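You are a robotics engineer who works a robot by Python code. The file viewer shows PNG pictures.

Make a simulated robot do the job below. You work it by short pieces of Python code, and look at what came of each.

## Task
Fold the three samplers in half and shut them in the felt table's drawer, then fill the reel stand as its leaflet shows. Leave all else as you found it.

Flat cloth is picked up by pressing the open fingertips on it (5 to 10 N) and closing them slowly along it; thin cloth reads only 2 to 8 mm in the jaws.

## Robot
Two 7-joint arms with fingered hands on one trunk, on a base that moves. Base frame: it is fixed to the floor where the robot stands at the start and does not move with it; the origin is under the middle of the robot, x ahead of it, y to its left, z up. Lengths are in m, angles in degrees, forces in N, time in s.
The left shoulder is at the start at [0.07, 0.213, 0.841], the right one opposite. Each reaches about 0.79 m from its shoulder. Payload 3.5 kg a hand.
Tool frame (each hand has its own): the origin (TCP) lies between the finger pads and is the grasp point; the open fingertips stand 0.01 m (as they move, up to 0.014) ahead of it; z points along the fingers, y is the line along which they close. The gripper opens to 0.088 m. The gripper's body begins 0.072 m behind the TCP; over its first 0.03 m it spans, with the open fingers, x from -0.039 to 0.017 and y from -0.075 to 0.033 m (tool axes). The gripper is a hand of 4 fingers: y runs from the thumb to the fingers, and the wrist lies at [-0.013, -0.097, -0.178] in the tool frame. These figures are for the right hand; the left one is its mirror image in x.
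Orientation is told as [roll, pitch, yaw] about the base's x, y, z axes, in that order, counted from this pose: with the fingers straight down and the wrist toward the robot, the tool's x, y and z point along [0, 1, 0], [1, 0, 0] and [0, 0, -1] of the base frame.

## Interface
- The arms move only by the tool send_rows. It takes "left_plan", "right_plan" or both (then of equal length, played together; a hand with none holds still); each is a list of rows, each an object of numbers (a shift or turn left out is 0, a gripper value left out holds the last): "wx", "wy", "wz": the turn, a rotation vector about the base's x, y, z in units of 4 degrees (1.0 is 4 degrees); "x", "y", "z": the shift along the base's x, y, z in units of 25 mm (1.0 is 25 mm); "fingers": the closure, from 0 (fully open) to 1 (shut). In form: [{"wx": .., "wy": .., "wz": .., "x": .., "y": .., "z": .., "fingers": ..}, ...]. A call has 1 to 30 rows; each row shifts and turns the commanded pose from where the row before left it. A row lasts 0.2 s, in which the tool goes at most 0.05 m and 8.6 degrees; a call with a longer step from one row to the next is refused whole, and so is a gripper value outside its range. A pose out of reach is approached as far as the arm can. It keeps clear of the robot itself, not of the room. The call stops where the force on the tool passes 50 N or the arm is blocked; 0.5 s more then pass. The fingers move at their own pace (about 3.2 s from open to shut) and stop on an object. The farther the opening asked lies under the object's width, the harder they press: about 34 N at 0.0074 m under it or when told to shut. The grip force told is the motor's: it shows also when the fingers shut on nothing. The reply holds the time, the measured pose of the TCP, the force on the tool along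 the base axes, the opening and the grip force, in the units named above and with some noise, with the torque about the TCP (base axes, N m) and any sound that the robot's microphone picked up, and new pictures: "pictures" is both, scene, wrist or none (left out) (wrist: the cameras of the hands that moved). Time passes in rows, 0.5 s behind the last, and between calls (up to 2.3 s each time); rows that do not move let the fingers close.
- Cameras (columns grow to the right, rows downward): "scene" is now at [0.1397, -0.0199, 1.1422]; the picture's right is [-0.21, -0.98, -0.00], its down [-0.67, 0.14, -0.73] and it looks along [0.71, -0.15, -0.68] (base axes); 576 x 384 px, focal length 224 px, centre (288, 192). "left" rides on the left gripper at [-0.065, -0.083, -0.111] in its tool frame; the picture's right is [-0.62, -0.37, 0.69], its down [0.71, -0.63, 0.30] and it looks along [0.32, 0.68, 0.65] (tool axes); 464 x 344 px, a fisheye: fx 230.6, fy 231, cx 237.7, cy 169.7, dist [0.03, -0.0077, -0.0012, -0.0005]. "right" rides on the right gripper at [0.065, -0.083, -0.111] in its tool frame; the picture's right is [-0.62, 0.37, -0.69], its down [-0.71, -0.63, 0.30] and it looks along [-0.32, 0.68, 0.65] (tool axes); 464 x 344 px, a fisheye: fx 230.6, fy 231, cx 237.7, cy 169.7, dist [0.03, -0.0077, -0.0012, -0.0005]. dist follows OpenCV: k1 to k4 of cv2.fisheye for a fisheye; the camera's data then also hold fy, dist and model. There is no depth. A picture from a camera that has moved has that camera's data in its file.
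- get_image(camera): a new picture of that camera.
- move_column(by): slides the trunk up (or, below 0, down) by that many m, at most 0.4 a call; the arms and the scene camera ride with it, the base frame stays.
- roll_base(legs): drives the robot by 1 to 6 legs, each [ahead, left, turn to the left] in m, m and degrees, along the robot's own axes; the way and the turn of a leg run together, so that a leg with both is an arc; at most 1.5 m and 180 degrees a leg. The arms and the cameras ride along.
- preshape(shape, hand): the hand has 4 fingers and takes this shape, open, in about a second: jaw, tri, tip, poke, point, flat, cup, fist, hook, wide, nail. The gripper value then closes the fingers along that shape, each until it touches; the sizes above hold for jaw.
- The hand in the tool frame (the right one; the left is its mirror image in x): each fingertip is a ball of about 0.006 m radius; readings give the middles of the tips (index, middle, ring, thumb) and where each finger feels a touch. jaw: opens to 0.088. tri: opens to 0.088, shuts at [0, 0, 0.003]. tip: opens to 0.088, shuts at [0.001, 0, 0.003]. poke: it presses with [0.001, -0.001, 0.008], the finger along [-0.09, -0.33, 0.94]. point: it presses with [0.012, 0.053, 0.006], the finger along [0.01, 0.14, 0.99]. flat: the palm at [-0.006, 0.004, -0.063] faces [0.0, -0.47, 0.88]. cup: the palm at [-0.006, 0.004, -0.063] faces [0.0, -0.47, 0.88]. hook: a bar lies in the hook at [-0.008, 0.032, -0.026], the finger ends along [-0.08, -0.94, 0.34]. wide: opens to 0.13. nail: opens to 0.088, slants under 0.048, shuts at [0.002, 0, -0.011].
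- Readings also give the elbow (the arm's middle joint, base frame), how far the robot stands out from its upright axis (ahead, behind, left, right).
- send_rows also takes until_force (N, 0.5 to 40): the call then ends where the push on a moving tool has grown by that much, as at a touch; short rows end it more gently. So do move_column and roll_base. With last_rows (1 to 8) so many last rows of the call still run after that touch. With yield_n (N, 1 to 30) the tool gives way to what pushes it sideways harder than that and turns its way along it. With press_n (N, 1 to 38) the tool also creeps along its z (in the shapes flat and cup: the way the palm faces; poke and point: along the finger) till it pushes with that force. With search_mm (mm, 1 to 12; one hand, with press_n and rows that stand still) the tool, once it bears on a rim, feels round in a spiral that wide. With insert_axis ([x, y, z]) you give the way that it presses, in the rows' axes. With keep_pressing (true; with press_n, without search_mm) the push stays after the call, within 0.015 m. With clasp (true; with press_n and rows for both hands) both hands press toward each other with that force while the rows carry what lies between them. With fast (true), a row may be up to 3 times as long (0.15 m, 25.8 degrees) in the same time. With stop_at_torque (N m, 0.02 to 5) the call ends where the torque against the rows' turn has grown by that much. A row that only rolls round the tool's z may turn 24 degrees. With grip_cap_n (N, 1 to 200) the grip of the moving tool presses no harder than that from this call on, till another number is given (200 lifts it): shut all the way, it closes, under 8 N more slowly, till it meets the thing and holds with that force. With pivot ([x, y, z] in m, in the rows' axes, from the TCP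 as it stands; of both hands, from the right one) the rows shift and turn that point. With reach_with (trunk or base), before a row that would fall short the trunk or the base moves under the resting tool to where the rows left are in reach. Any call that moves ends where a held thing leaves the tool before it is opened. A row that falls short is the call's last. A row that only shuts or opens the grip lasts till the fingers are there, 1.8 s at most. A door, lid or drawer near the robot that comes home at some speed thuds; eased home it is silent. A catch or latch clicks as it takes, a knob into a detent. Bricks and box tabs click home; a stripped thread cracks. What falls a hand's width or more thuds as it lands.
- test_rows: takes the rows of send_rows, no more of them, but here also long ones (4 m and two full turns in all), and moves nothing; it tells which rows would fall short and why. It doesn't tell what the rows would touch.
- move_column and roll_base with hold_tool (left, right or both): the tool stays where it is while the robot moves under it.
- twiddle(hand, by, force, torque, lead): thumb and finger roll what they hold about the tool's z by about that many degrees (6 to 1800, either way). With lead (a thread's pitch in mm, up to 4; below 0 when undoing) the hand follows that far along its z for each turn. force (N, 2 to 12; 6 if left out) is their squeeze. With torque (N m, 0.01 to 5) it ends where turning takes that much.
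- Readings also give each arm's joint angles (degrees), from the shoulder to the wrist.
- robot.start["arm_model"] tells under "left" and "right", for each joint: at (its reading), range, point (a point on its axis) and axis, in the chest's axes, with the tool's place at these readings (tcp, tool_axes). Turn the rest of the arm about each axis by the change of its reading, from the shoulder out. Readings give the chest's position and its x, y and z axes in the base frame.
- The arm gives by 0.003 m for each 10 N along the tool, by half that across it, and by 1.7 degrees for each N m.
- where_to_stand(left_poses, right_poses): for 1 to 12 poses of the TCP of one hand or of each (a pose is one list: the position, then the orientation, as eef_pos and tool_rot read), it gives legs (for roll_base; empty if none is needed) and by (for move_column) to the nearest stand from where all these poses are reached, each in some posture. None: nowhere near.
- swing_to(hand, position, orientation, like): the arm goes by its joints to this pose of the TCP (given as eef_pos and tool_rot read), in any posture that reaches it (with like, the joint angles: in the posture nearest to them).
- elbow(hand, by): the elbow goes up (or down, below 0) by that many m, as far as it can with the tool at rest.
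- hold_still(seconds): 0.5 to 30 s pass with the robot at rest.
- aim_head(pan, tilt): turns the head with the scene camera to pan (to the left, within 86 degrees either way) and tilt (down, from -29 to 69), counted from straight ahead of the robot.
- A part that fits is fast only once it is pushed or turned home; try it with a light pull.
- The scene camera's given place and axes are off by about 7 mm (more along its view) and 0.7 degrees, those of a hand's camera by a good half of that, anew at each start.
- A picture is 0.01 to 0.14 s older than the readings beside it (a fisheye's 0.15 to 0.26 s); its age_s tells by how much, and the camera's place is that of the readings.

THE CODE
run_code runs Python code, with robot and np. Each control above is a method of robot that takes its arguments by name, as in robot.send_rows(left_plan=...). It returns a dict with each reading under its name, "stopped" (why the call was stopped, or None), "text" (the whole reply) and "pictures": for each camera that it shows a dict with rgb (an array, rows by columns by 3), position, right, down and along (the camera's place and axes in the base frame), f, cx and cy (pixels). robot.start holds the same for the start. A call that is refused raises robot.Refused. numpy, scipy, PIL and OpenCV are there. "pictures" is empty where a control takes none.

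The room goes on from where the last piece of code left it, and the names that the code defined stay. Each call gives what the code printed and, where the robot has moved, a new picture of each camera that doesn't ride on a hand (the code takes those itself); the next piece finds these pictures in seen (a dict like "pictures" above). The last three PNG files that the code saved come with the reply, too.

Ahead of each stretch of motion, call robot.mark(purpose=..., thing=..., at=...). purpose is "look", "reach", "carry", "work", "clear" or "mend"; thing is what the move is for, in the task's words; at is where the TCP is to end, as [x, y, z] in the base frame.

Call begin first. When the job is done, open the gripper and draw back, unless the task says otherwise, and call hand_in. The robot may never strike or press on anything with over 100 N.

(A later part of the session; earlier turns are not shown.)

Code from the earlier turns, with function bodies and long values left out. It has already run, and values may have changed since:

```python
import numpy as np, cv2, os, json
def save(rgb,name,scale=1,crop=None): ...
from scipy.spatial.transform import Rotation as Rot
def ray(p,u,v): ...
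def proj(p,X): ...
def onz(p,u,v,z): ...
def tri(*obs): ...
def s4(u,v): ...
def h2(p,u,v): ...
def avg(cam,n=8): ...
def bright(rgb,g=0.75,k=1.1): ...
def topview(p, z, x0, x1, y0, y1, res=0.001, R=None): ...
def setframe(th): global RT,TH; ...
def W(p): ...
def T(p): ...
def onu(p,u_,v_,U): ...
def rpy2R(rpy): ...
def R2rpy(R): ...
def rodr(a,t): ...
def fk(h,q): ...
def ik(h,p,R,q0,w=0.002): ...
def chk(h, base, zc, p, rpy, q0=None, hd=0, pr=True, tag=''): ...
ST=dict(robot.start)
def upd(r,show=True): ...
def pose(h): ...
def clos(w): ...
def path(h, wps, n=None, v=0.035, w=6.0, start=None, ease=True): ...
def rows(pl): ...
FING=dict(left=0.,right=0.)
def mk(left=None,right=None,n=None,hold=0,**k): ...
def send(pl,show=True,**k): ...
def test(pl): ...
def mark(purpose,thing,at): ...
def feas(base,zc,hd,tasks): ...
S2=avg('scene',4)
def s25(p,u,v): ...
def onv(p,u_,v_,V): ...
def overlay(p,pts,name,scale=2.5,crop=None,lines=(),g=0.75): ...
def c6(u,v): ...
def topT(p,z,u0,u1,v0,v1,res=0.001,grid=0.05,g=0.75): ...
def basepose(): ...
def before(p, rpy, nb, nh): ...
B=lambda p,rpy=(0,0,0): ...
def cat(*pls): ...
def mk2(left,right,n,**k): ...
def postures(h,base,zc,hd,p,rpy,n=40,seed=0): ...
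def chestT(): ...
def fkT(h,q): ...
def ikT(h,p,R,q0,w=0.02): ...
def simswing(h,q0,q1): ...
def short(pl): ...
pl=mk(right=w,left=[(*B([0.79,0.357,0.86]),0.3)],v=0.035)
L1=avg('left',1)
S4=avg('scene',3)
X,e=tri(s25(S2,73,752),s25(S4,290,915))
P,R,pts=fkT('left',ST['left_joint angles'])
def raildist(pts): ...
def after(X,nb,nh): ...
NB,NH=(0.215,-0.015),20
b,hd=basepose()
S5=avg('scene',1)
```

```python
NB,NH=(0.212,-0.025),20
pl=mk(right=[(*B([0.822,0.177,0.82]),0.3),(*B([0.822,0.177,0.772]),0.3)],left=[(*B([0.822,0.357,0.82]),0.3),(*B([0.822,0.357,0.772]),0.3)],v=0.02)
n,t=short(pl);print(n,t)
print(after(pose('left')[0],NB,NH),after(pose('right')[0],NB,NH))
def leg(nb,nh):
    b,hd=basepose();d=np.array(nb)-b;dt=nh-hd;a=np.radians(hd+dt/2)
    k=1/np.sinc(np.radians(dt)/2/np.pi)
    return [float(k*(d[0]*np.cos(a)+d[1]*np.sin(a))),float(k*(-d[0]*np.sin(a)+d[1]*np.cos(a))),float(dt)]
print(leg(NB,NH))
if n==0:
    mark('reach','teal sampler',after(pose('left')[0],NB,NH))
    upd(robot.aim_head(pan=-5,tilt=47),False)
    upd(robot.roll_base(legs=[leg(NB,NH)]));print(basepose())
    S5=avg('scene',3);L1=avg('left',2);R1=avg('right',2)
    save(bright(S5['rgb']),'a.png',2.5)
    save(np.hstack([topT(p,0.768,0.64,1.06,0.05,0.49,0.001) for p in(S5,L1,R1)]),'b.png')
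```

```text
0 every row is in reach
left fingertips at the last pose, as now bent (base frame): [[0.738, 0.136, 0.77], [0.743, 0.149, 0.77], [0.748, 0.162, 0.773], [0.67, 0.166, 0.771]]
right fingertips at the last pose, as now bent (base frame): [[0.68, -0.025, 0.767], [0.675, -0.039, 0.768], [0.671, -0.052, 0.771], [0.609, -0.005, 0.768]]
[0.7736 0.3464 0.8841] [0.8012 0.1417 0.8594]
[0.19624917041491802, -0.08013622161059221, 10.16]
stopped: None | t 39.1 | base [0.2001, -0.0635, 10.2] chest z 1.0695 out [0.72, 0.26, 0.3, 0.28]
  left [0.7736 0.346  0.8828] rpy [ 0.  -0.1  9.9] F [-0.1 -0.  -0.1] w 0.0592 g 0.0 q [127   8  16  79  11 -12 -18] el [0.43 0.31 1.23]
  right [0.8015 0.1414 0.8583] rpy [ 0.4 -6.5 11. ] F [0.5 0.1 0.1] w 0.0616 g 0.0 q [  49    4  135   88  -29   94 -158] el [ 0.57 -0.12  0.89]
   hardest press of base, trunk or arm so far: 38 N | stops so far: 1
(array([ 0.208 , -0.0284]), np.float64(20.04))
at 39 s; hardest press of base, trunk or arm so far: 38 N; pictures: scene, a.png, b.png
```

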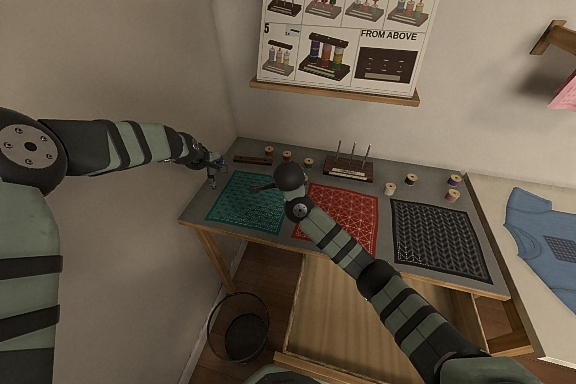

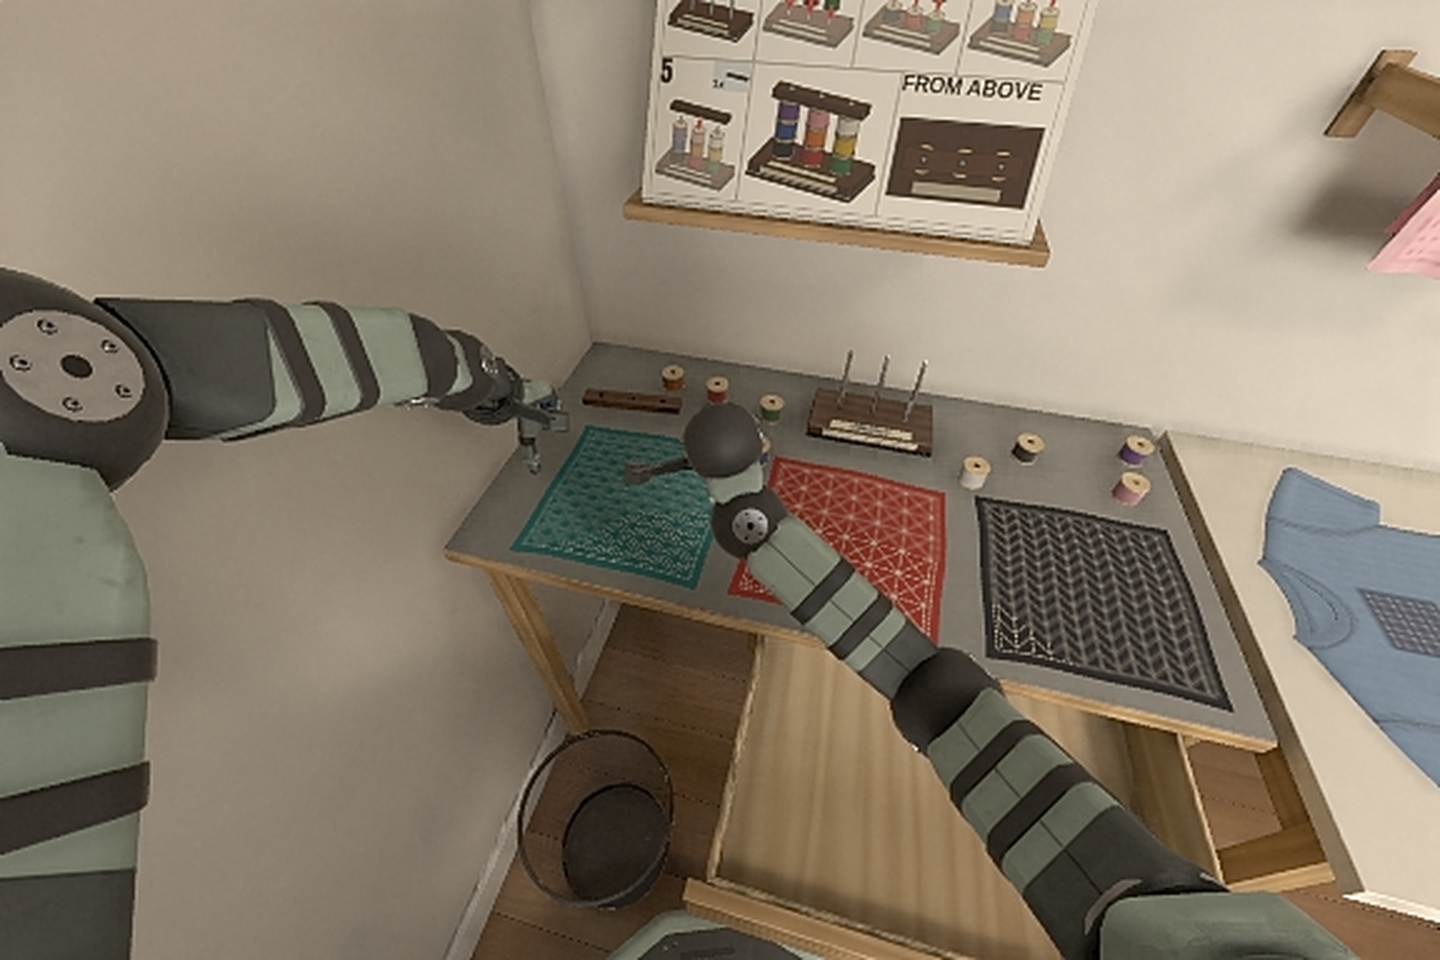

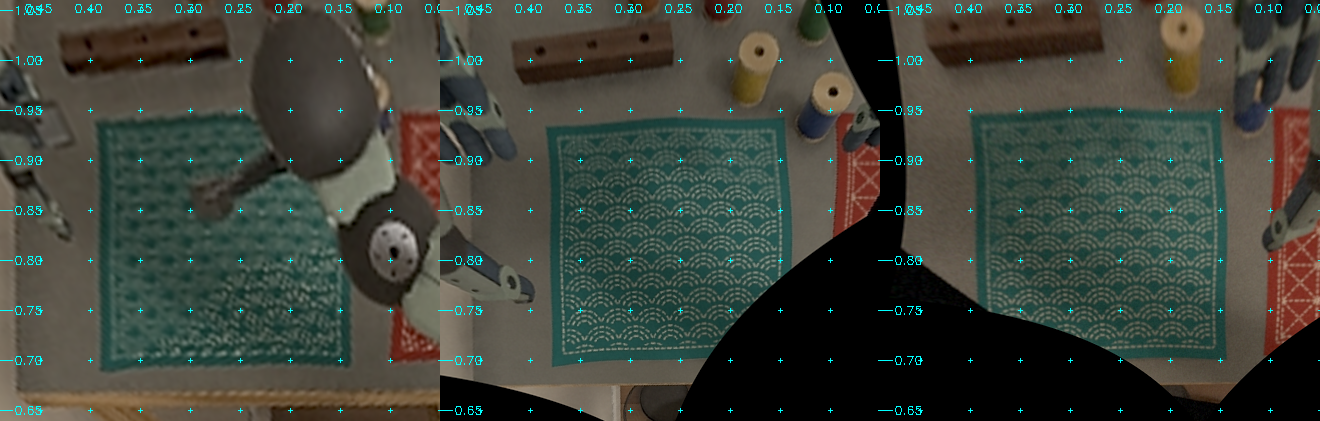

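```python
print(ST['left_fingertips'],ST['right_fingertips'])
pl=mk(right=[([0.822,0.172,0.82],[0,-1.5,0],0.3),([0.824,0.176,0.787],[0,-1.5,0],0.3)],left=[([0.818,0.355,0.82],[0,-1.5,0],0.3),([0.820,0.355,0.787],[0,-1.5,0],0.3)],v=0.018,w=3)
n,t=short(pl);print(n,t)
if n==0:
    mark('reach','teal sampler',[0.82,0.355,0.777])
    r=send(pl)
    if r['stopped'] is None:
        r=send(dict(left_plan=[dict(fingers=0.3)]*7,right_plan=[dict(fingers=0.3)]*7),press_n=6)
    print(ST['left_moment'],ST['right_moment'],ST['left_fingertips'],ST['right_fingertips'])
    L1=avg('left',1);R1=avg('right',1)
    save(np.hstack([bright(L1['rgb']),bright(R1['rgb'])]),'a.png',1.6)
    save(np.hstack([topT(p,0.768,0.64,1.06,0.05,0.49,0.001) for p in(L1,R1)]),'b.png',1.5)
```

```text
[[-0.004, 0.0369, 0.0025], [0.009, 0.0365, 0.003], [0.0228, 0.0372, 0.0003], [0.0005, -0.0368, 0.0015]] [[0.0048, 0.0357, 0.0043], [-0.0102, 0.0362, 0.0024], [-0.0221, 0.0368, -0.0007], [0.0001, -0.037, 0.0027]]
0 every row is in reach
left fingertips at the last pose, as now bent (base frame): [[0.903, 0.198, 0.787], [0.905, 0.212, 0.787], [0.907, 0.225, 0.79], [0.831, 0.216, 0.785]]
right fingertips at the last pose, as now bent (base frame): [[0.878, 0.03, 0.784], [0.875, 0.015, 0.785], [0.874, 0.002, 0.788], [0.805, 0.038, 0.783]]
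stopped: None | t 42.0 | base [0.2002, -0.0636, 10.2] chest z 1.0695 out [0.76, 0.26, 0.29, 0.27]
  left [0.8196 0.3549 0.7874] rpy [ 0.2 -1.4  0. ] F [-0.2 -0.   0.1] w 0.0592 g 0.2 q [106   6  15  55   0 -15 -27] el [0.47 0.32 1.12]
  right [0.8236 0.1737 0.7874] rpy [ 0.1 -1.4  0. ] F [-0.   0.2 -0.1] w 0.0616 g 0.1 q [  52   -6  135   62  -29   84 -148] el [ 0.56 -0.07  0.9 ]
   left joints allow a turn about the tool's z of: [30.0, -50.0] | right joints allow a turn about the tool's z of: [30.0, -10.0] | hardest press of base, trunk or arm so far: 38 N | stops so far: 1
stopped: None | t 43.9 | base [0.2002, -0.0636, 10.2] chest z 1.0696 out [0.77, 0.26, 0.29, 0.27]
  left [0.8201 0.3549 0.7713] rpy [ 0.2 -1.4  0.1] F [-0.2  0.2  0.5] w 0.0592 g 0.1 q [103   5  15  53   0 -15 -27] el [0.47 0.32 1.11]
  right [0.8244 0.1746 0.7763] rpy [ 0.3 -1.2  0. ] F [ 1.3 -0.3  6.5] w 0.0612 g 0.1 q [  51   -7  136   60  -28   82 -147] el [ 0.55 -0.07  0.9 ]
   left_mean force: [-0.1, 0.05, 0.22] | right_mean force: [0.63, -0.06, 2.61] | left joints allow a turn about the tool's z of: [30.0, -50.0] | right joints allow a turn about the tool's z of: [30.0, -10.0] | hardest press of base, trunk or arm so far: 38 N | stops so far: 1
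[-0.01, -0.01, -0.01] [0.03, 0.26, 0.0] [[-0.004, 0.0369, 0.0025], [0.009, 0.0365, 0.003], [0.0228, 0.0372, 0.0003], [0.0005, -0.0368, 0.0015]] [[0.0048, 0.0357, 0.0043], [-0.0085, 0.0356, 0.0027], [-0.0221, 0.0368, -0.0007], [-0.0013, -0.0371, 0.0026]]
at 44 s; hardest press of base, trunk or arm so far: 38 N; pictures: scene, a.png, b.png
```

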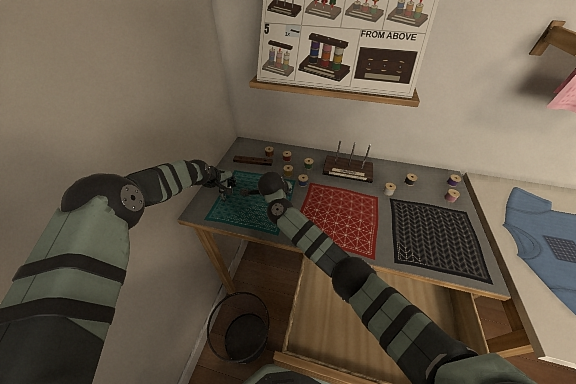

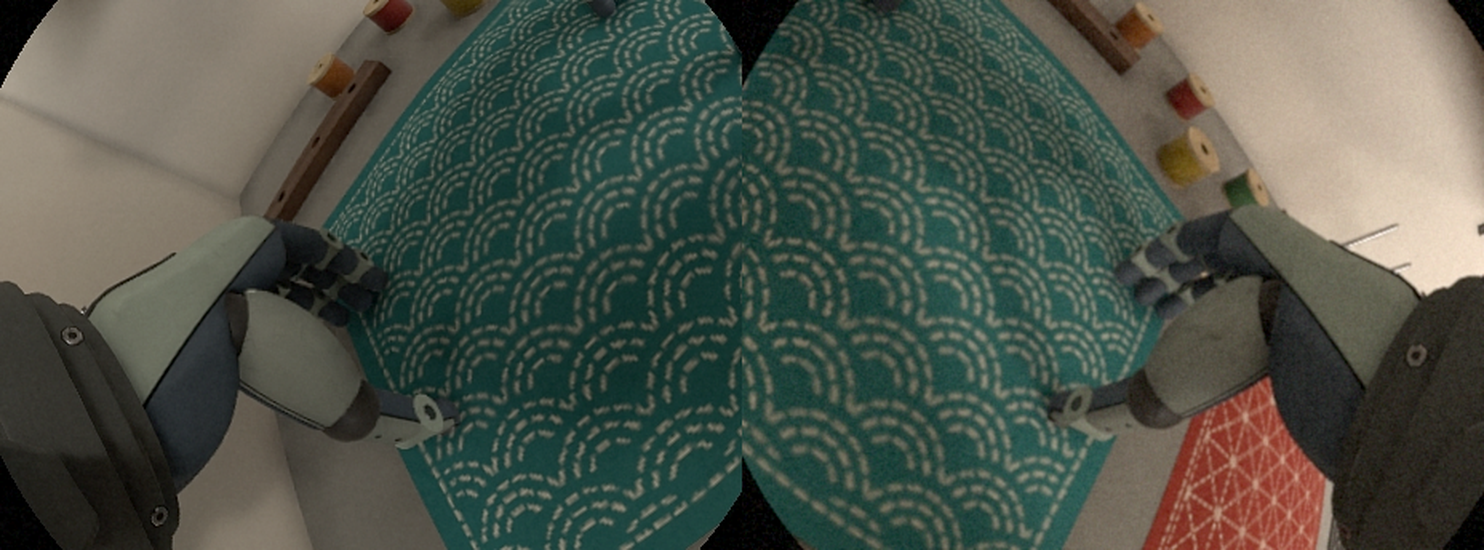

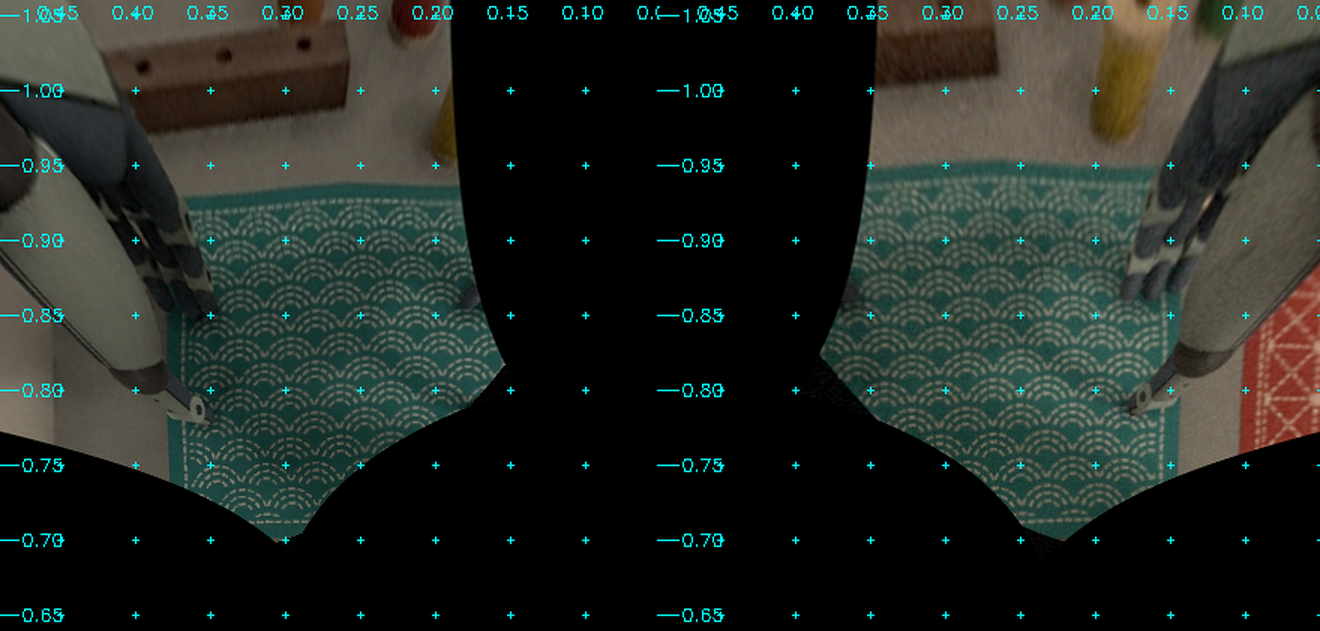

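```python
def still(n,f,dpitch=0,k=2):
    out=[dict(fingers=f) for _ in range(n)]
    if dpitch:
        wv=W([0,dpitch/k/4,0])
        for i in range(k): out[i].update(wx=float(wv[0]),wy=float(wv[1]))
    return out
mark('work','teal sampler',[0.82,0.355,0.77])
r=send(dict(left_plan=still(6,0.3),right_plan=still(6,0.3,1.6)),press_n=6)
def mom():
    for h in('left','right'):
        F=T(ST[h+'_ft_force']);M=T(ST[h+'_moment']);print(h,'M',M,'contact u %.3f v %.3f'%((-M[1]-0.009*F[0])/max(F[2],.5),M[0]/max(F[2],.5)))
mom()
```

```text
stopped: None | t 45.5 | base [0.2002, -0.0636, 10.2] chest z 1.0694 out [0.77, 0.26, 0.29, 0.27]
  left [0.8202 0.3549 0.7708] rpy [ 0.2 -1.2  0. ] F [ 0.  -0.1  4.1] w 0.0592 g 0.0 q [102   5  15  52   0 -16 -27] el [0.47 0.31 1.11]
  right [0.8242 0.1751 0.7767] rpy [ 0.2 -0.5  0.1] F [-0.2  0.9  6.3] w 0.0626 g 0.1 q [  51   -8  136   59  -27   82 -147] el [ 0.55 -0.07  0.9 ]
   left_mean force: [0.46, -0.23, 6.48] | right_mean force: [-0.05, 0.09, 6.22] | left joints allow a turn about the tool's z of: [20.0, -50.0] | right joints allow a turn about the tool's z of: [30.0, -10.0] | hardest press of base, trunk or arm so far: 38 N | stops so far: 1
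left M [0.0125 0.1037 0.    ] contact u -0.025 v 0.003
right M [-0.0528 -0.2223  0.03  ] contact u 0.036 v -0.008
at 46 s; hardest press of base, trunk or arm so far: 38 N; pictures: scene
```

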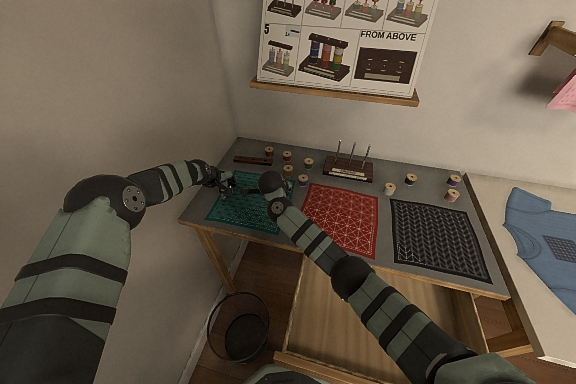

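```python
def closing(f0,n=14,dp=0,pre=3,post=4):
    return still(pre,f0,dp)+[dict(fingers=float(f)) for f in np.linspace(f0,1,n+1)[1:]]+still(post,1.0)
r=send(dict(left_plan=closing(0.3,dp=0.3),right_plan=closing(0.3,dp=-0.8)),press_n=7.5)
mom();print(ST['left_fingertips'],ST['right_fingertips'])
def look(name='a.png',sc=1.6):
    global L1,R1
    L1=avg('left',1);R1=avg('right',1)
    save(np.hstack([bright(L1['rgb']),bright(R1['rgb'])]),name,sc)
look()
S5=avg('scene',2);save(bright(S5['rgb']),'b.png',6,(180,130,340,260))
```

```text
stopped: stopped in row 6 (left hand): the held thing left the tool; the commanded pose is now the measured one | t 47.6 | base [0.2003, -0.0636, 10.1] chest z 1.0694 out [0.77, 0.26, 0.29, 0.27]
  left [0.8246 0.3542 0.7716] rpy [ 0.2 -1.5  0. ] F [ 3.1 -0.3  4.9] w 0.045 g 0.1 q [102   5  15  51   0 -16 -26] el [0.47 0.31 1.1 ]
  right [0.8274 0.1753 0.7768] rpy [ 0.3 -1.2  0. ] F [1.7 0.1 2.7] w 0.0472 g 0.1 q [  51   -7  136   59  -27   82 -147] el [ 0.55 -0.07  0.9 ]
   left_mean force: [-0.82, -0.06, 7.37] | right_mean force: [1.57, -0.03, 6.88] | left joints allow a turn about the tool's z of: [20.0, -50.0] | right joints allow a turn about the tool's z of: [30.0, -10.0] | hardest press of base, trunk or arm so far: 38 N | stops so far: 1
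left M [0.0206 0.1152 0.03  ] contact u -0.029 v 0.004
right M [-0.0103  0.0591  0.02  ] contact u -0.028 v -0.004
[[-0.0044, 0.0303, 0.0034], [0.0095, 0.0321, 0.0034], [0.0233, 0.0299, -0.0001], [-0.0003, -0.0268, 0.0017]] [[0.0053, 0.0313, 0.0028], [-0.0093, 0.0309, 0.0032], [-0.0227, 0.03, -0.0005], [0.0, -0.0303, 0.0028]]
at 48 s; hardest press of base, trunk or arm so far: 38 N; pictures: scene, a.png, b.png
```

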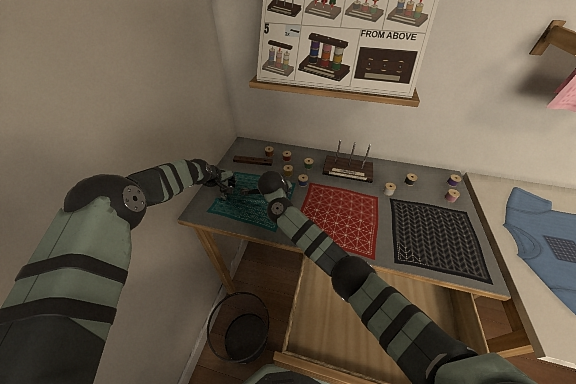

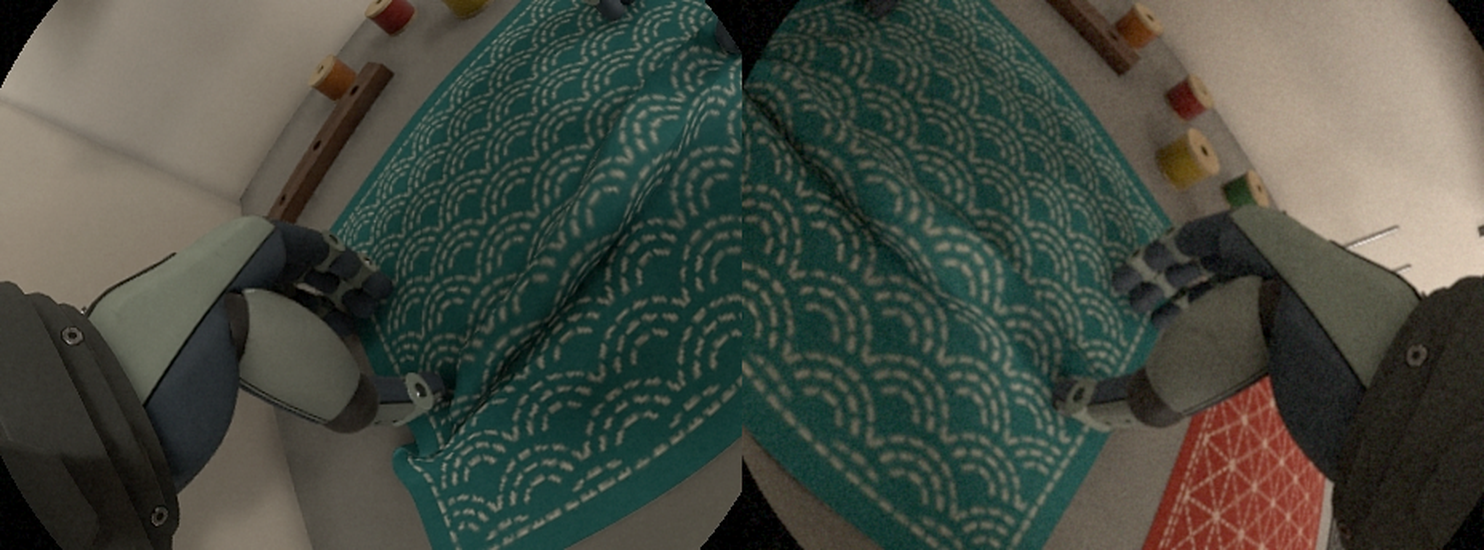

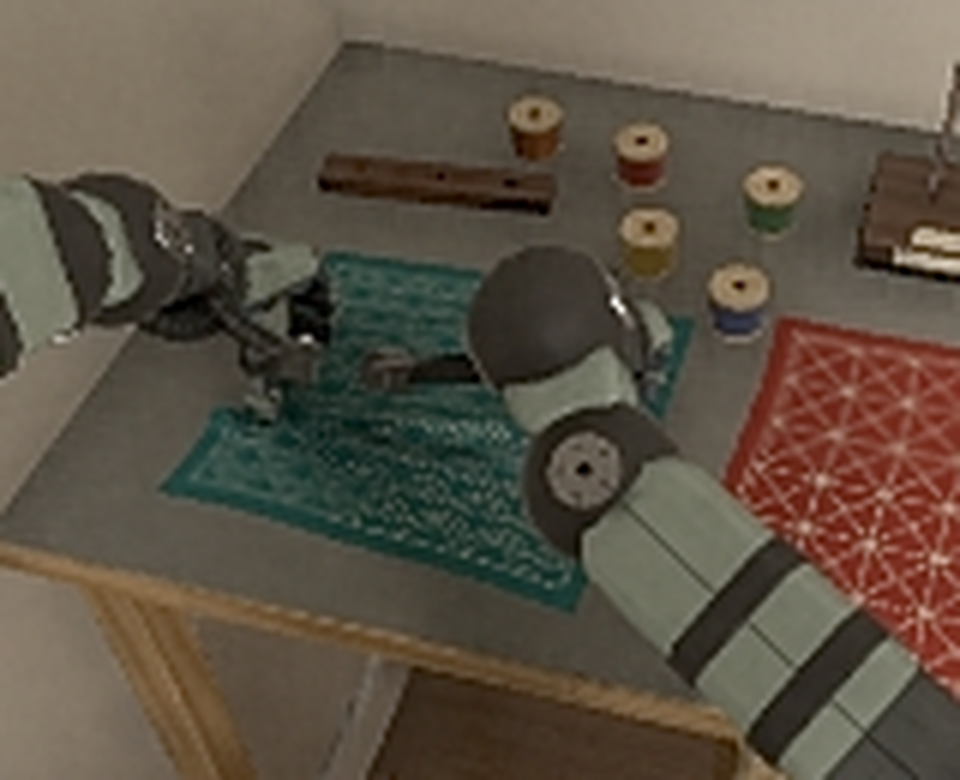

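```python
L1=avg('left',3);R1=avg('right',3)
save(np.hstack([topT(L1,0.764,0.66,0.98,0.10,0.42,0.0005),topT(R1,0.768,0.66,0.98,0.10,0.42,0.0005)]),'a.png')
save(np.hstack([bright(L1['rgb'],0.6)[120:344,170:400],bright(R1['rgb'],0.6)[120:344,80:310]]),'b.png',3.2)
save(topT(S5,0.768,0.66,0.98,0.10,0.42,0.0005),'c.png')
print(r['text'])
```

```text
clock: 47.6
left_eef_pos: [0.873, 0.2081, 0.7716]
left_tool_rot: [0.2, -1.5, -9.8]
left_ft_force: [3.0, -0.8, 4.9]
left_mean force: [-0.82, -0.06, 7.37]
left_moment: [0.04, 0.11, 0.03]
left_grip_width: 0.045
left_grasp_force: 0.1
left_shape: jaw
left_fingertips: [[-0.0044, 0.0303, 0.0034], [0.0095, 0.0321, 0.0034], [0.0233, 0.0299, -0.0001], [-0.0003, -0.0268, 0.0017]]
left_joint angles: [102.2, 5.1, 14.9, 51.4, -0.5, -15.6, -26.5]
left_elbow: [0.52, 0.2291, 1.1049]
right_eef_pos: [0.8452, 0.0313, 0.7768]
right_tool_rot: [0.3, -1.2, -9.8]
right_ft_force: [1.7, -0.2, 2.7]
right_mean force: [1.57, -0.03, 6.88]
right_moment: [0.0, 0.06, 0.02]
right_grip_width: 0.0472
right_grasp_force: 0.1
right_shape: jaw
right_fingertips: [[0.0053, 0.0313, 0.0028], [-0.0093, 0.0309, 0.0032], [-0.0227, 0.03, -0.0005], [0.0, -0.0303, 0.0028]]
right_joint angles: [51.1, -7.2, 135.8, 59.3, -27.3, 82.0, -146.6]
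right_elbow: [0.5339, -0.163, 0.9039]
left joints allow a turn about the tool's z of: [20.0, -50.0]
right joints allow a turn about the tool's z of: [30.0, -10.0]
trunk travel left (down, up): [-0.633, 0.207]
robot x, y, heading: [0.2003, -0.0636, 10.1]
stands out: [0.77, 0.26, 0.29, 0.27]
chest position: [0.2071, -0.0628, 1.0694]
chest axes: [[0.9844, 0.1761, -0.0044], [-0.1761, 0.9844, 0.0001], [0.0044, 0.0007, 1.0]]
head pan, tilt: [-5.0, 47.0]
hardest press of base, trunk or arm so far: 38 N
stops so far: 1
stopped in row 6 (left hand): the held thing left the tool; the commanded pose is now the measured one
at 48 s; hardest press of base, trunk or arm so far: 38 N; pictures: a.png, b.png, c.png
```

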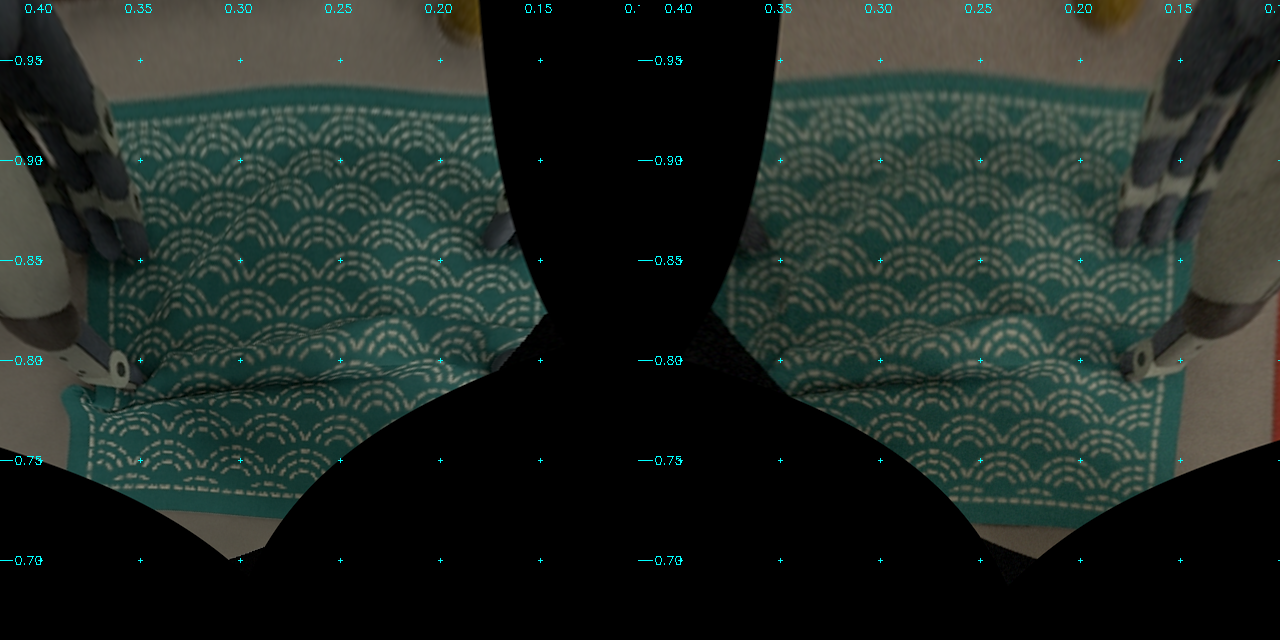

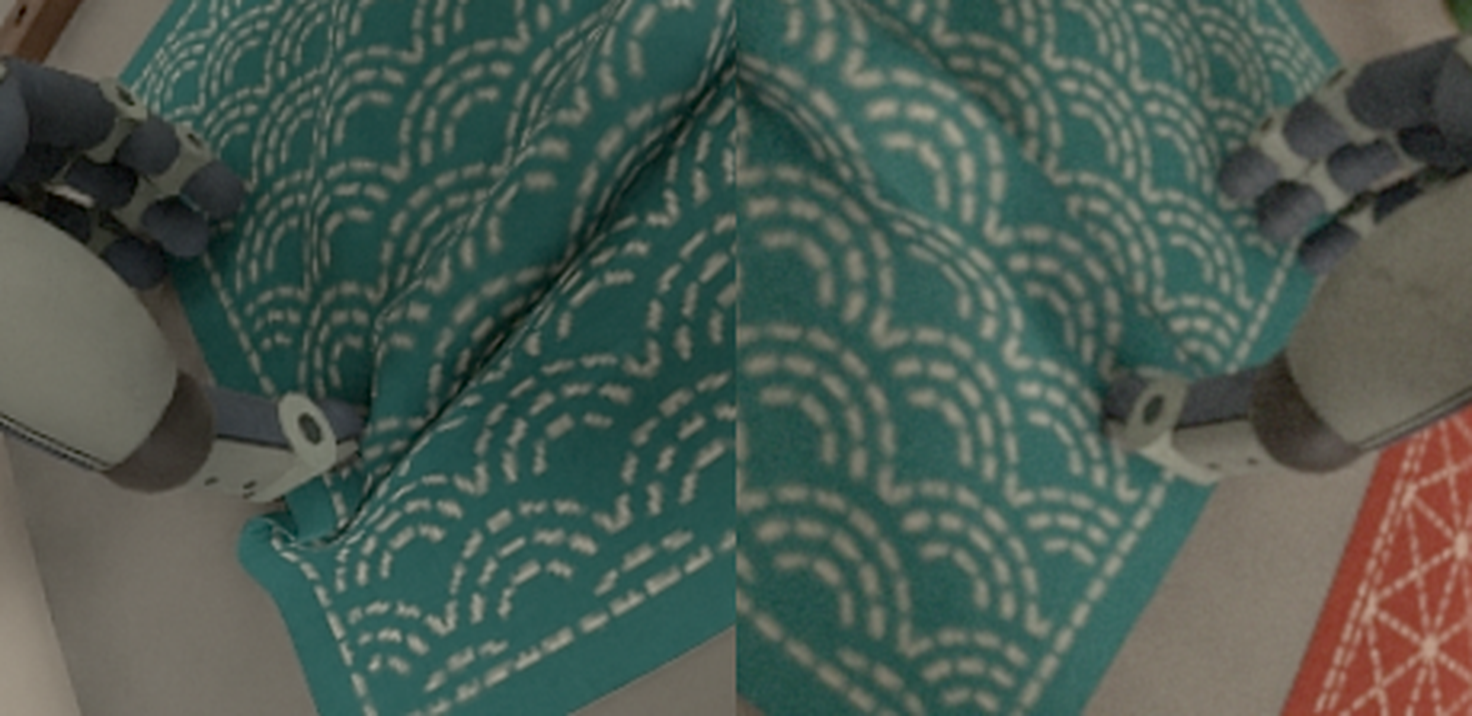

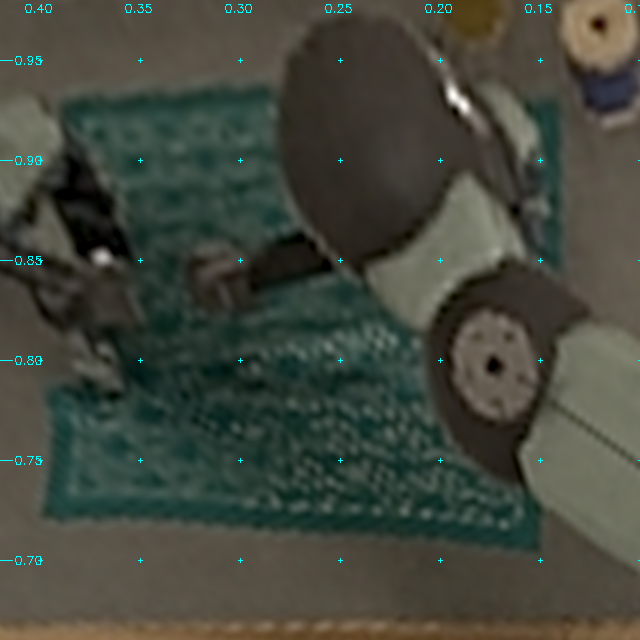

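```python
FING['left']=clos(0.045);FING['right']=clos(0.0472)
mark('mend','teal sampler',[0.845,0.354,0.772])
def shift(d,n,f=None):
    d=W(d)/0.025/n;o=dict(x=float(d[0]),y=float(d[1]),z=float(d[2]))
    if f is not None:o['fingers']=f
    return [dict(o) for _ in range(n)]
r=send(dict(left_plan=shift([0.024,0,0],6),right_plan=shift([0.011,0,0],6)),press_n=4)
pL,_=pose('left');pR,_=pose('right')
r=send(mk(left=[(pL+[0,0,0.012],None,None),([0.838,0.352,0.797],[0,-1,0],0.25)],right=[(pR+[0,0,0.012],None,None),([0.832,0.176,0.802],[0,-0.8,0],0.25)],v=0.008))
L1=avg('left',3);R1=avg('right',3);S5=avg('scene',2)
save(np.hstack([topT(L1,0.763,0.66,0.98,0.10,0.42,0.0005),topT(R1,0.768,0.66,0.98,0.10,0.42,0.0005)]),'a.png')
save(np.hstack([bright(L1['rgb']),bright(R1['rgb'])]),'b.png',1.6)
save(topT(S5,0.768,0.66,0.98,0.10,0.42,0.0005),'c.png')
```

```text
stopped: None | t 49.8 | base [0.2002, -0.0636, 10.2] chest z 1.0693 out [0.79, 0.26, 0.28, 0.27]
  left [0.8437 0.355  0.7711] rpy [ 0.2 -1.   0.1] F [-3.8 -0.2  5.4] w 0.0499 g 0.1 q [ 96   2  15  36   0 -24 -26] el [0.48 0.3  1.07]
  right [0.8351 0.1757 0.7765] rpy [ 0.2 -1.1  0.1] F [-0.9  0.5  3.6] w 0.0346 g 1.6 q [  52   -8  138   56  -25   80 -146] el [ 0.56 -0.06  0.91]
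   left joints allow a turn about the tool's z of: [10.0, -40.0] | right joints allow a turn about the tool's z of: [30.0, -10.0] | hardest press of base, trunk or arm so far: 38 N | stops so far: 1
stopped: None | t 52.2 | base [0.2002, -0.0636, 10.2] chest z 1.0695 out [0.78, 0.26, 0.28, 0.27]
  left [0.8382 0.3504 0.7957] rpy [ 0.2 -1.4  0.1] F [-0.1 -0.2 -0.1] w 0.0653 g 0.1 q [103   3  15  47   1 -20 -25] el [0.48 0.31 1.11]
  right [0.8334 0.1754 0.8004] rpy [ 0.2 -1.2  0.1] F [ 0.1 -0.1  0.1] w 0.0634 g 0.1 q [  54   -7  137   60  -25   84 -146] el [ 0.56 -0.07  0.92]
   left joints allow a turn about the tool's z of: [20.0, -40.0] | right joints allow a turn about the tool's z of: [30.0, -10.0] | hardest press of base, trunk or arm so far: 38 N | stops so far: 1
at 52 s; hardest press of base, trunk or arm so far: 38 N; pictures: scene, a.png, b.png, c.png
```

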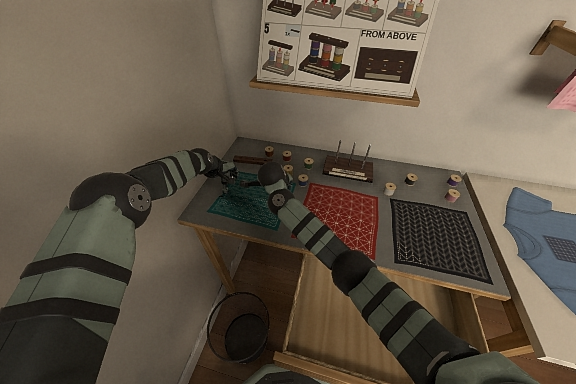

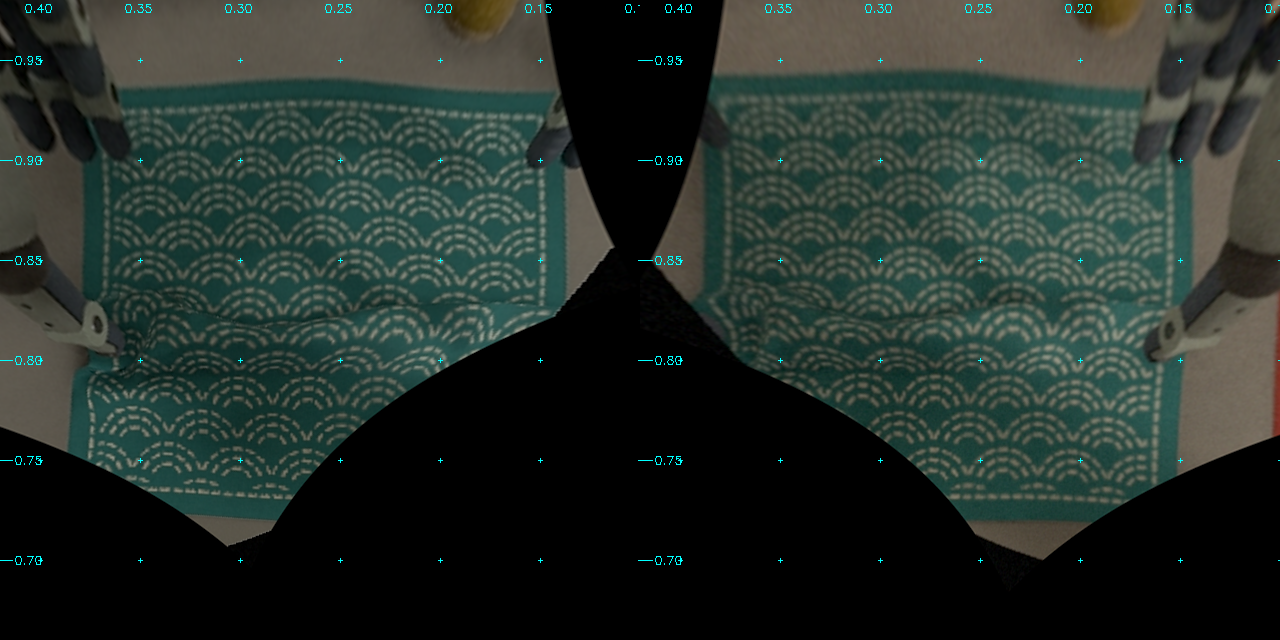

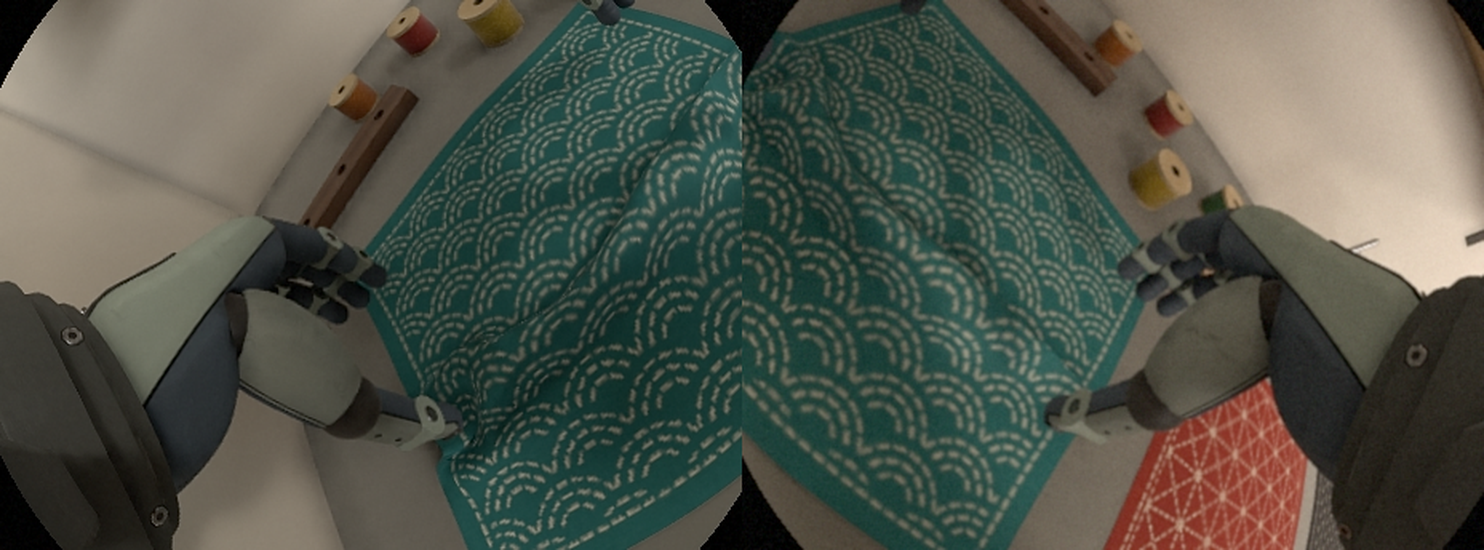

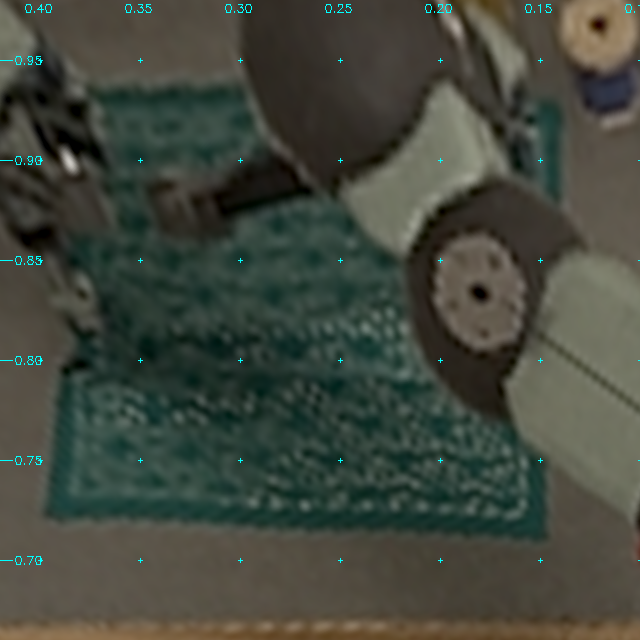

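```python
mark('mend','teal sampler',[0.772,0.35,0.777])
r=send(mk(left=[([0.81,0.35,0.795],[0,-7,0],0.25),([0.802,0.35,0.780],[0,-8,0],0.25)],right=[([0.81,0.18,0.80],[0,-7,0],0.25),([0.802,0.18,0.785],[0,-8,0],0.25)],v=0.012),show=False)
r=send(dict(left_plan=still(3,0.25)+shift([-0.033,0,0],6,0.25),right_plan=still(3,0.25)+shift([-0.028,0,0],6,0.25)),press_n=3)
pL,_=pose('left');pR,_=pose('right')
r=send(mk(left=[(pL+[0.002,0,0.014],None,0.25),([0.815,0.352,0.797],[0,-1,0],0.55)],right=[(pR+[0.002,0,0.014],None,0.25),([0.818,0.176,0.802],[0,-0.8,0],0.55)],v=0.012))
def tops(u0,u1,v0,v1):
    global L1,R1,S5
    L1=avg('left',3);R1=avg('right',3);S5=avg('scene',2)
    save(np.hstack([topT(L1,0.763,u0,u1,v0,v1,0.0005),topT(R1,0.768,u0,u1,v0,v1,0.0005)]),'a.png')
    save(np.hstack([bright(L1['rgb']),bright(R1['rgb'])]),'b.png',1.6)
    save(topT(S5,0.768,u0,u1,v0,v1,0.0005),'c.png')
tops(0.66,0.98,0.10,0.42)
```

```text
stopped: None | t 56.3 | base [0.2003, -0.0636, 10.2] chest z 1.0696 out [0.71, 0.26, 0.33, 0.28]
  left [0.771  0.3486 0.7761] rpy [-0.1 -7.9 -0.3] F [ 3.2 -0.1  4.7] w 0.0658 g 0.1 q [113  12  13  79  -6   6 -30] el [0.45 0.34 1.16]
  right [0.7766 0.1799 0.7803] rpy [ 0.1 -7.3 -0.4] F [3.6 0.1 6.3] w 0.0668 g 0.2 q [  50    0  117   74  -35   91 -138] el [ 0.56 -0.1   0.89]
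   left joints allow a turn about the tool's z of: [60.0, -60.0] | right joints allow a turn about the tool's z of: [40.0, -30.0] | hardest press of base, trunk or arm so far: 38 N | stops so far: 1
stopped: None | t 58.4 | base [0.2002, -0.0636, 10.2] chest z 1.0695 out [0.76, 0.26, 0.3, 0.27]
  left [0.814  0.3531 0.7938] rpy [-0.2 -1.3  0. ] F [-0.1  0.1  0.1] w 0.037 g 0.0 q [108   6  14  58  -1 -15 -26] el [0.47 0.32 1.13]
  right [0.8167 0.1766 0.7992] rpy [-0.  -1.2  0.1] F [ 0.2 -0.1 -0.6] w 0.0396 g 0.0 q [  52   -6  134   64  -26   88 -144] el [ 0.56 -0.07  0.91]
   left joints allow a turn about the tool's z of: [30.0, -50.0] | right joints allow a turn about the tool's z of: [30.0, -10.0] | hardest press of base, trunk or arm so far: 38 N | stops so far: 1
at 58 s; hardest press of base, trunk or arm so far: 38 N; pictures: scene, a.png, b.png, c.png
```

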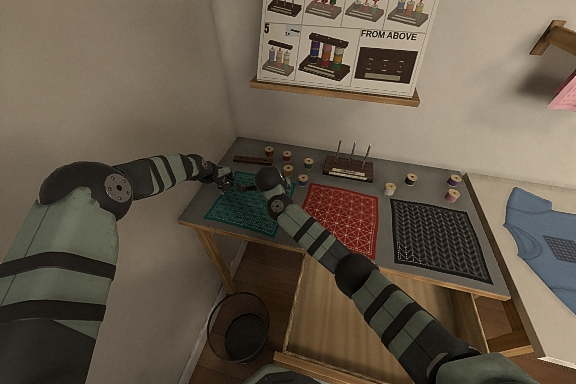

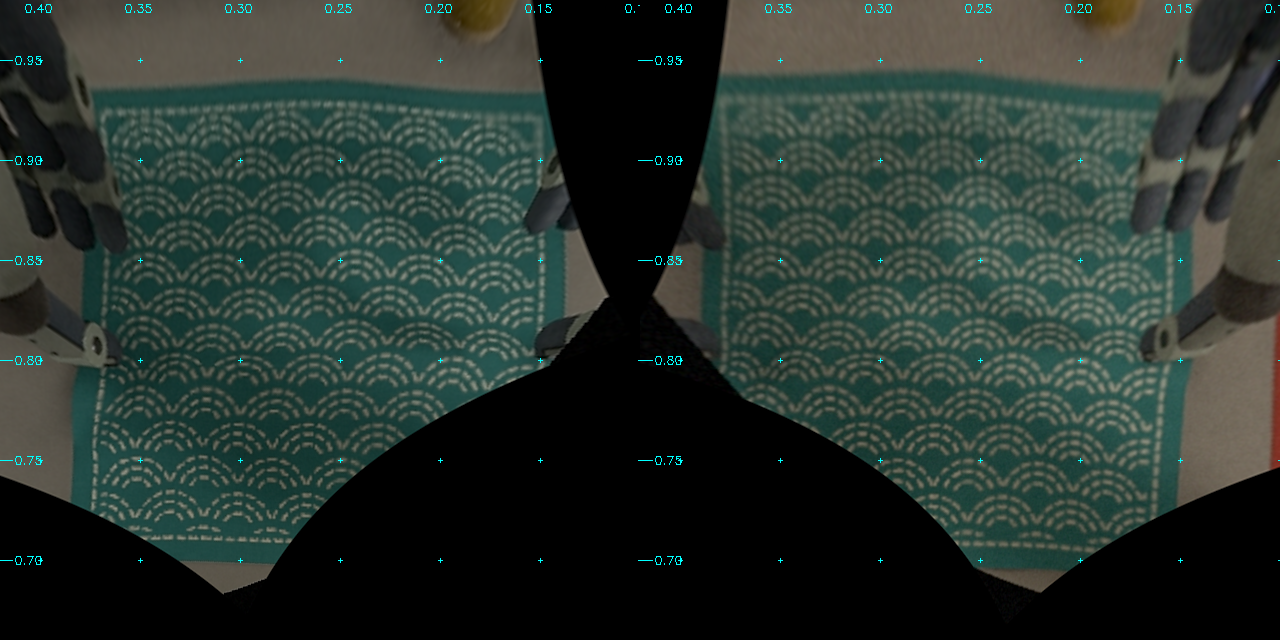

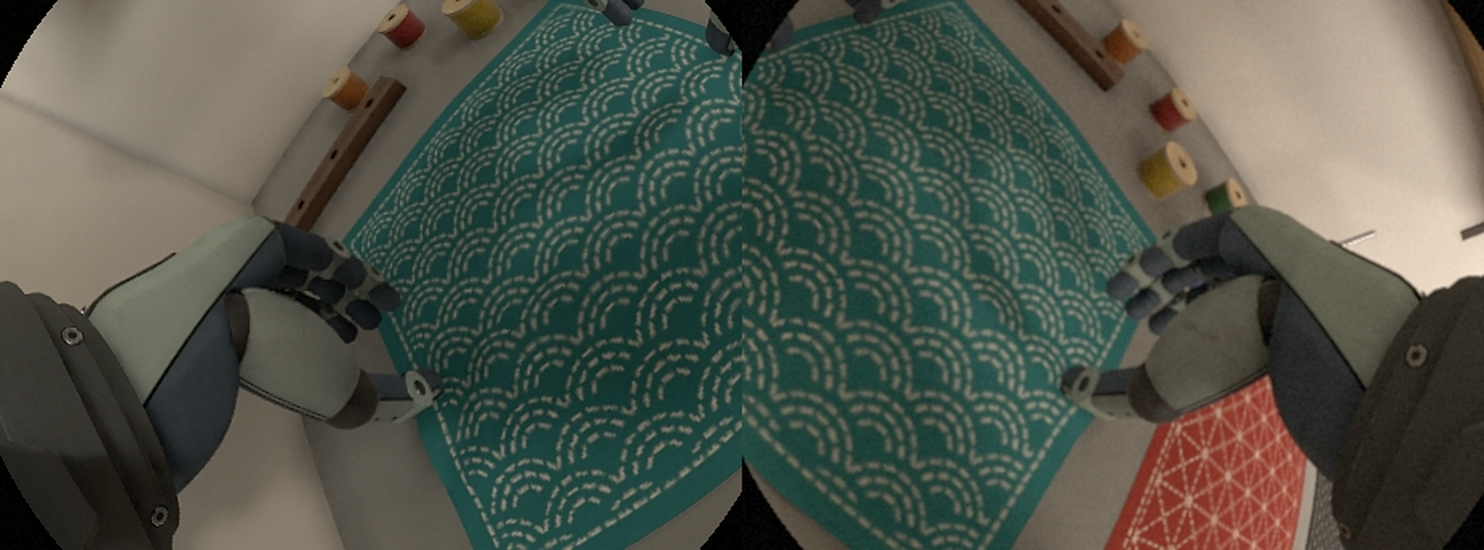

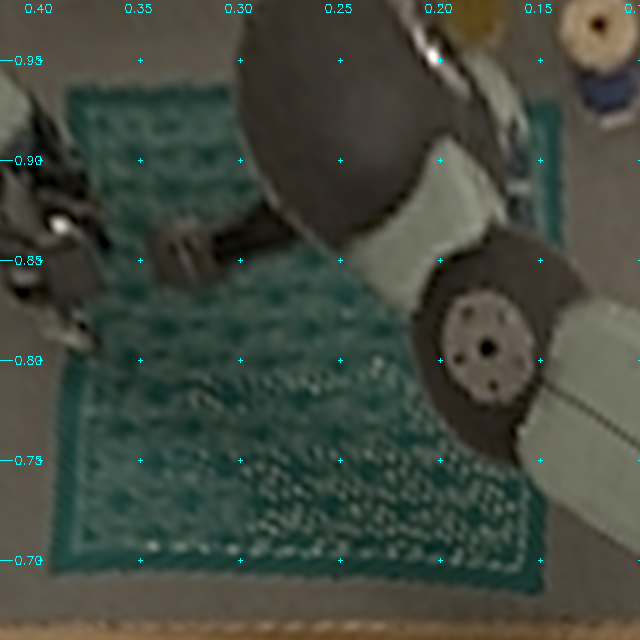

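```python
mark('reach','teal sampler',[0.819,0.348,0.771])
r=send(mk(left=[([0.819,0.348,0.775],[0,-0.3,0],0.55)],right=[([0.815,0.174,0.7805],[0,-0.6,0],0.55)],n=3,ease=False),show=False)
r=send(dict(left_plan=still(6,0.55),right_plan=still(6,0.55)),press_n=7)
mom();print(ST['left_fingertips'],ST['right_fingertips'])
```

```text
stopped: None | t 61.9 | base [0.2002, -0.0636, 10.2] chest z 1.0695 out [0.76, 0.26, 0.28, 0.27]
  left [0.8198 0.3484 0.7709] rpy [-0.  -0.3  0.1] F [-0.   0.6  8. ] w 0.0398 g 0.1 q [102   4  14  52   0 -16 -25] el [0.47 0.31 1.11]
  right [0.8148 0.174  0.7768] rpy [ 0.2 -0.8  0.1] F [ 1.2 -0.4  6.9] w 0.0383 g 0.1 q [  50   -6  134   63  -25   84 -143] el [ 0.55 -0.08  0.9 ]
   left_mean force: [0.36, 0.63, 4.85] | right_mean force: [0.4, -0.17, 5.15] | left joints allow a turn about the tool's z of: [20.0, -50.0] | right joints allow a turn about the tool's z of: [30.0, -10.0] | hardest press of base, trunk or arm so far: 38 N | stops so far: 1
left M [0.003  0.0411 0.04  ] contact u -0.005 v 0.000
right M [0.0274 0.0758 0.02  ] contact u -0.013 v 0.004
[[-0.005, 0.0267, 0.003], [0.0089, 0.0263, 0.0031], [0.0235, 0.0267, 0.0004], [-0.0006, -0.0255, 0.0016]] [[0.0058, 0.0265, 0.0035], [-0.0094, 0.0242, 0.003], [-0.0224, 0.0259, 0.0003], [-0.0002, -0.0264, 0.0032]]
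at 62 s; hardest press of base, trunk or arm so far: 38 N; pictures: scene
```

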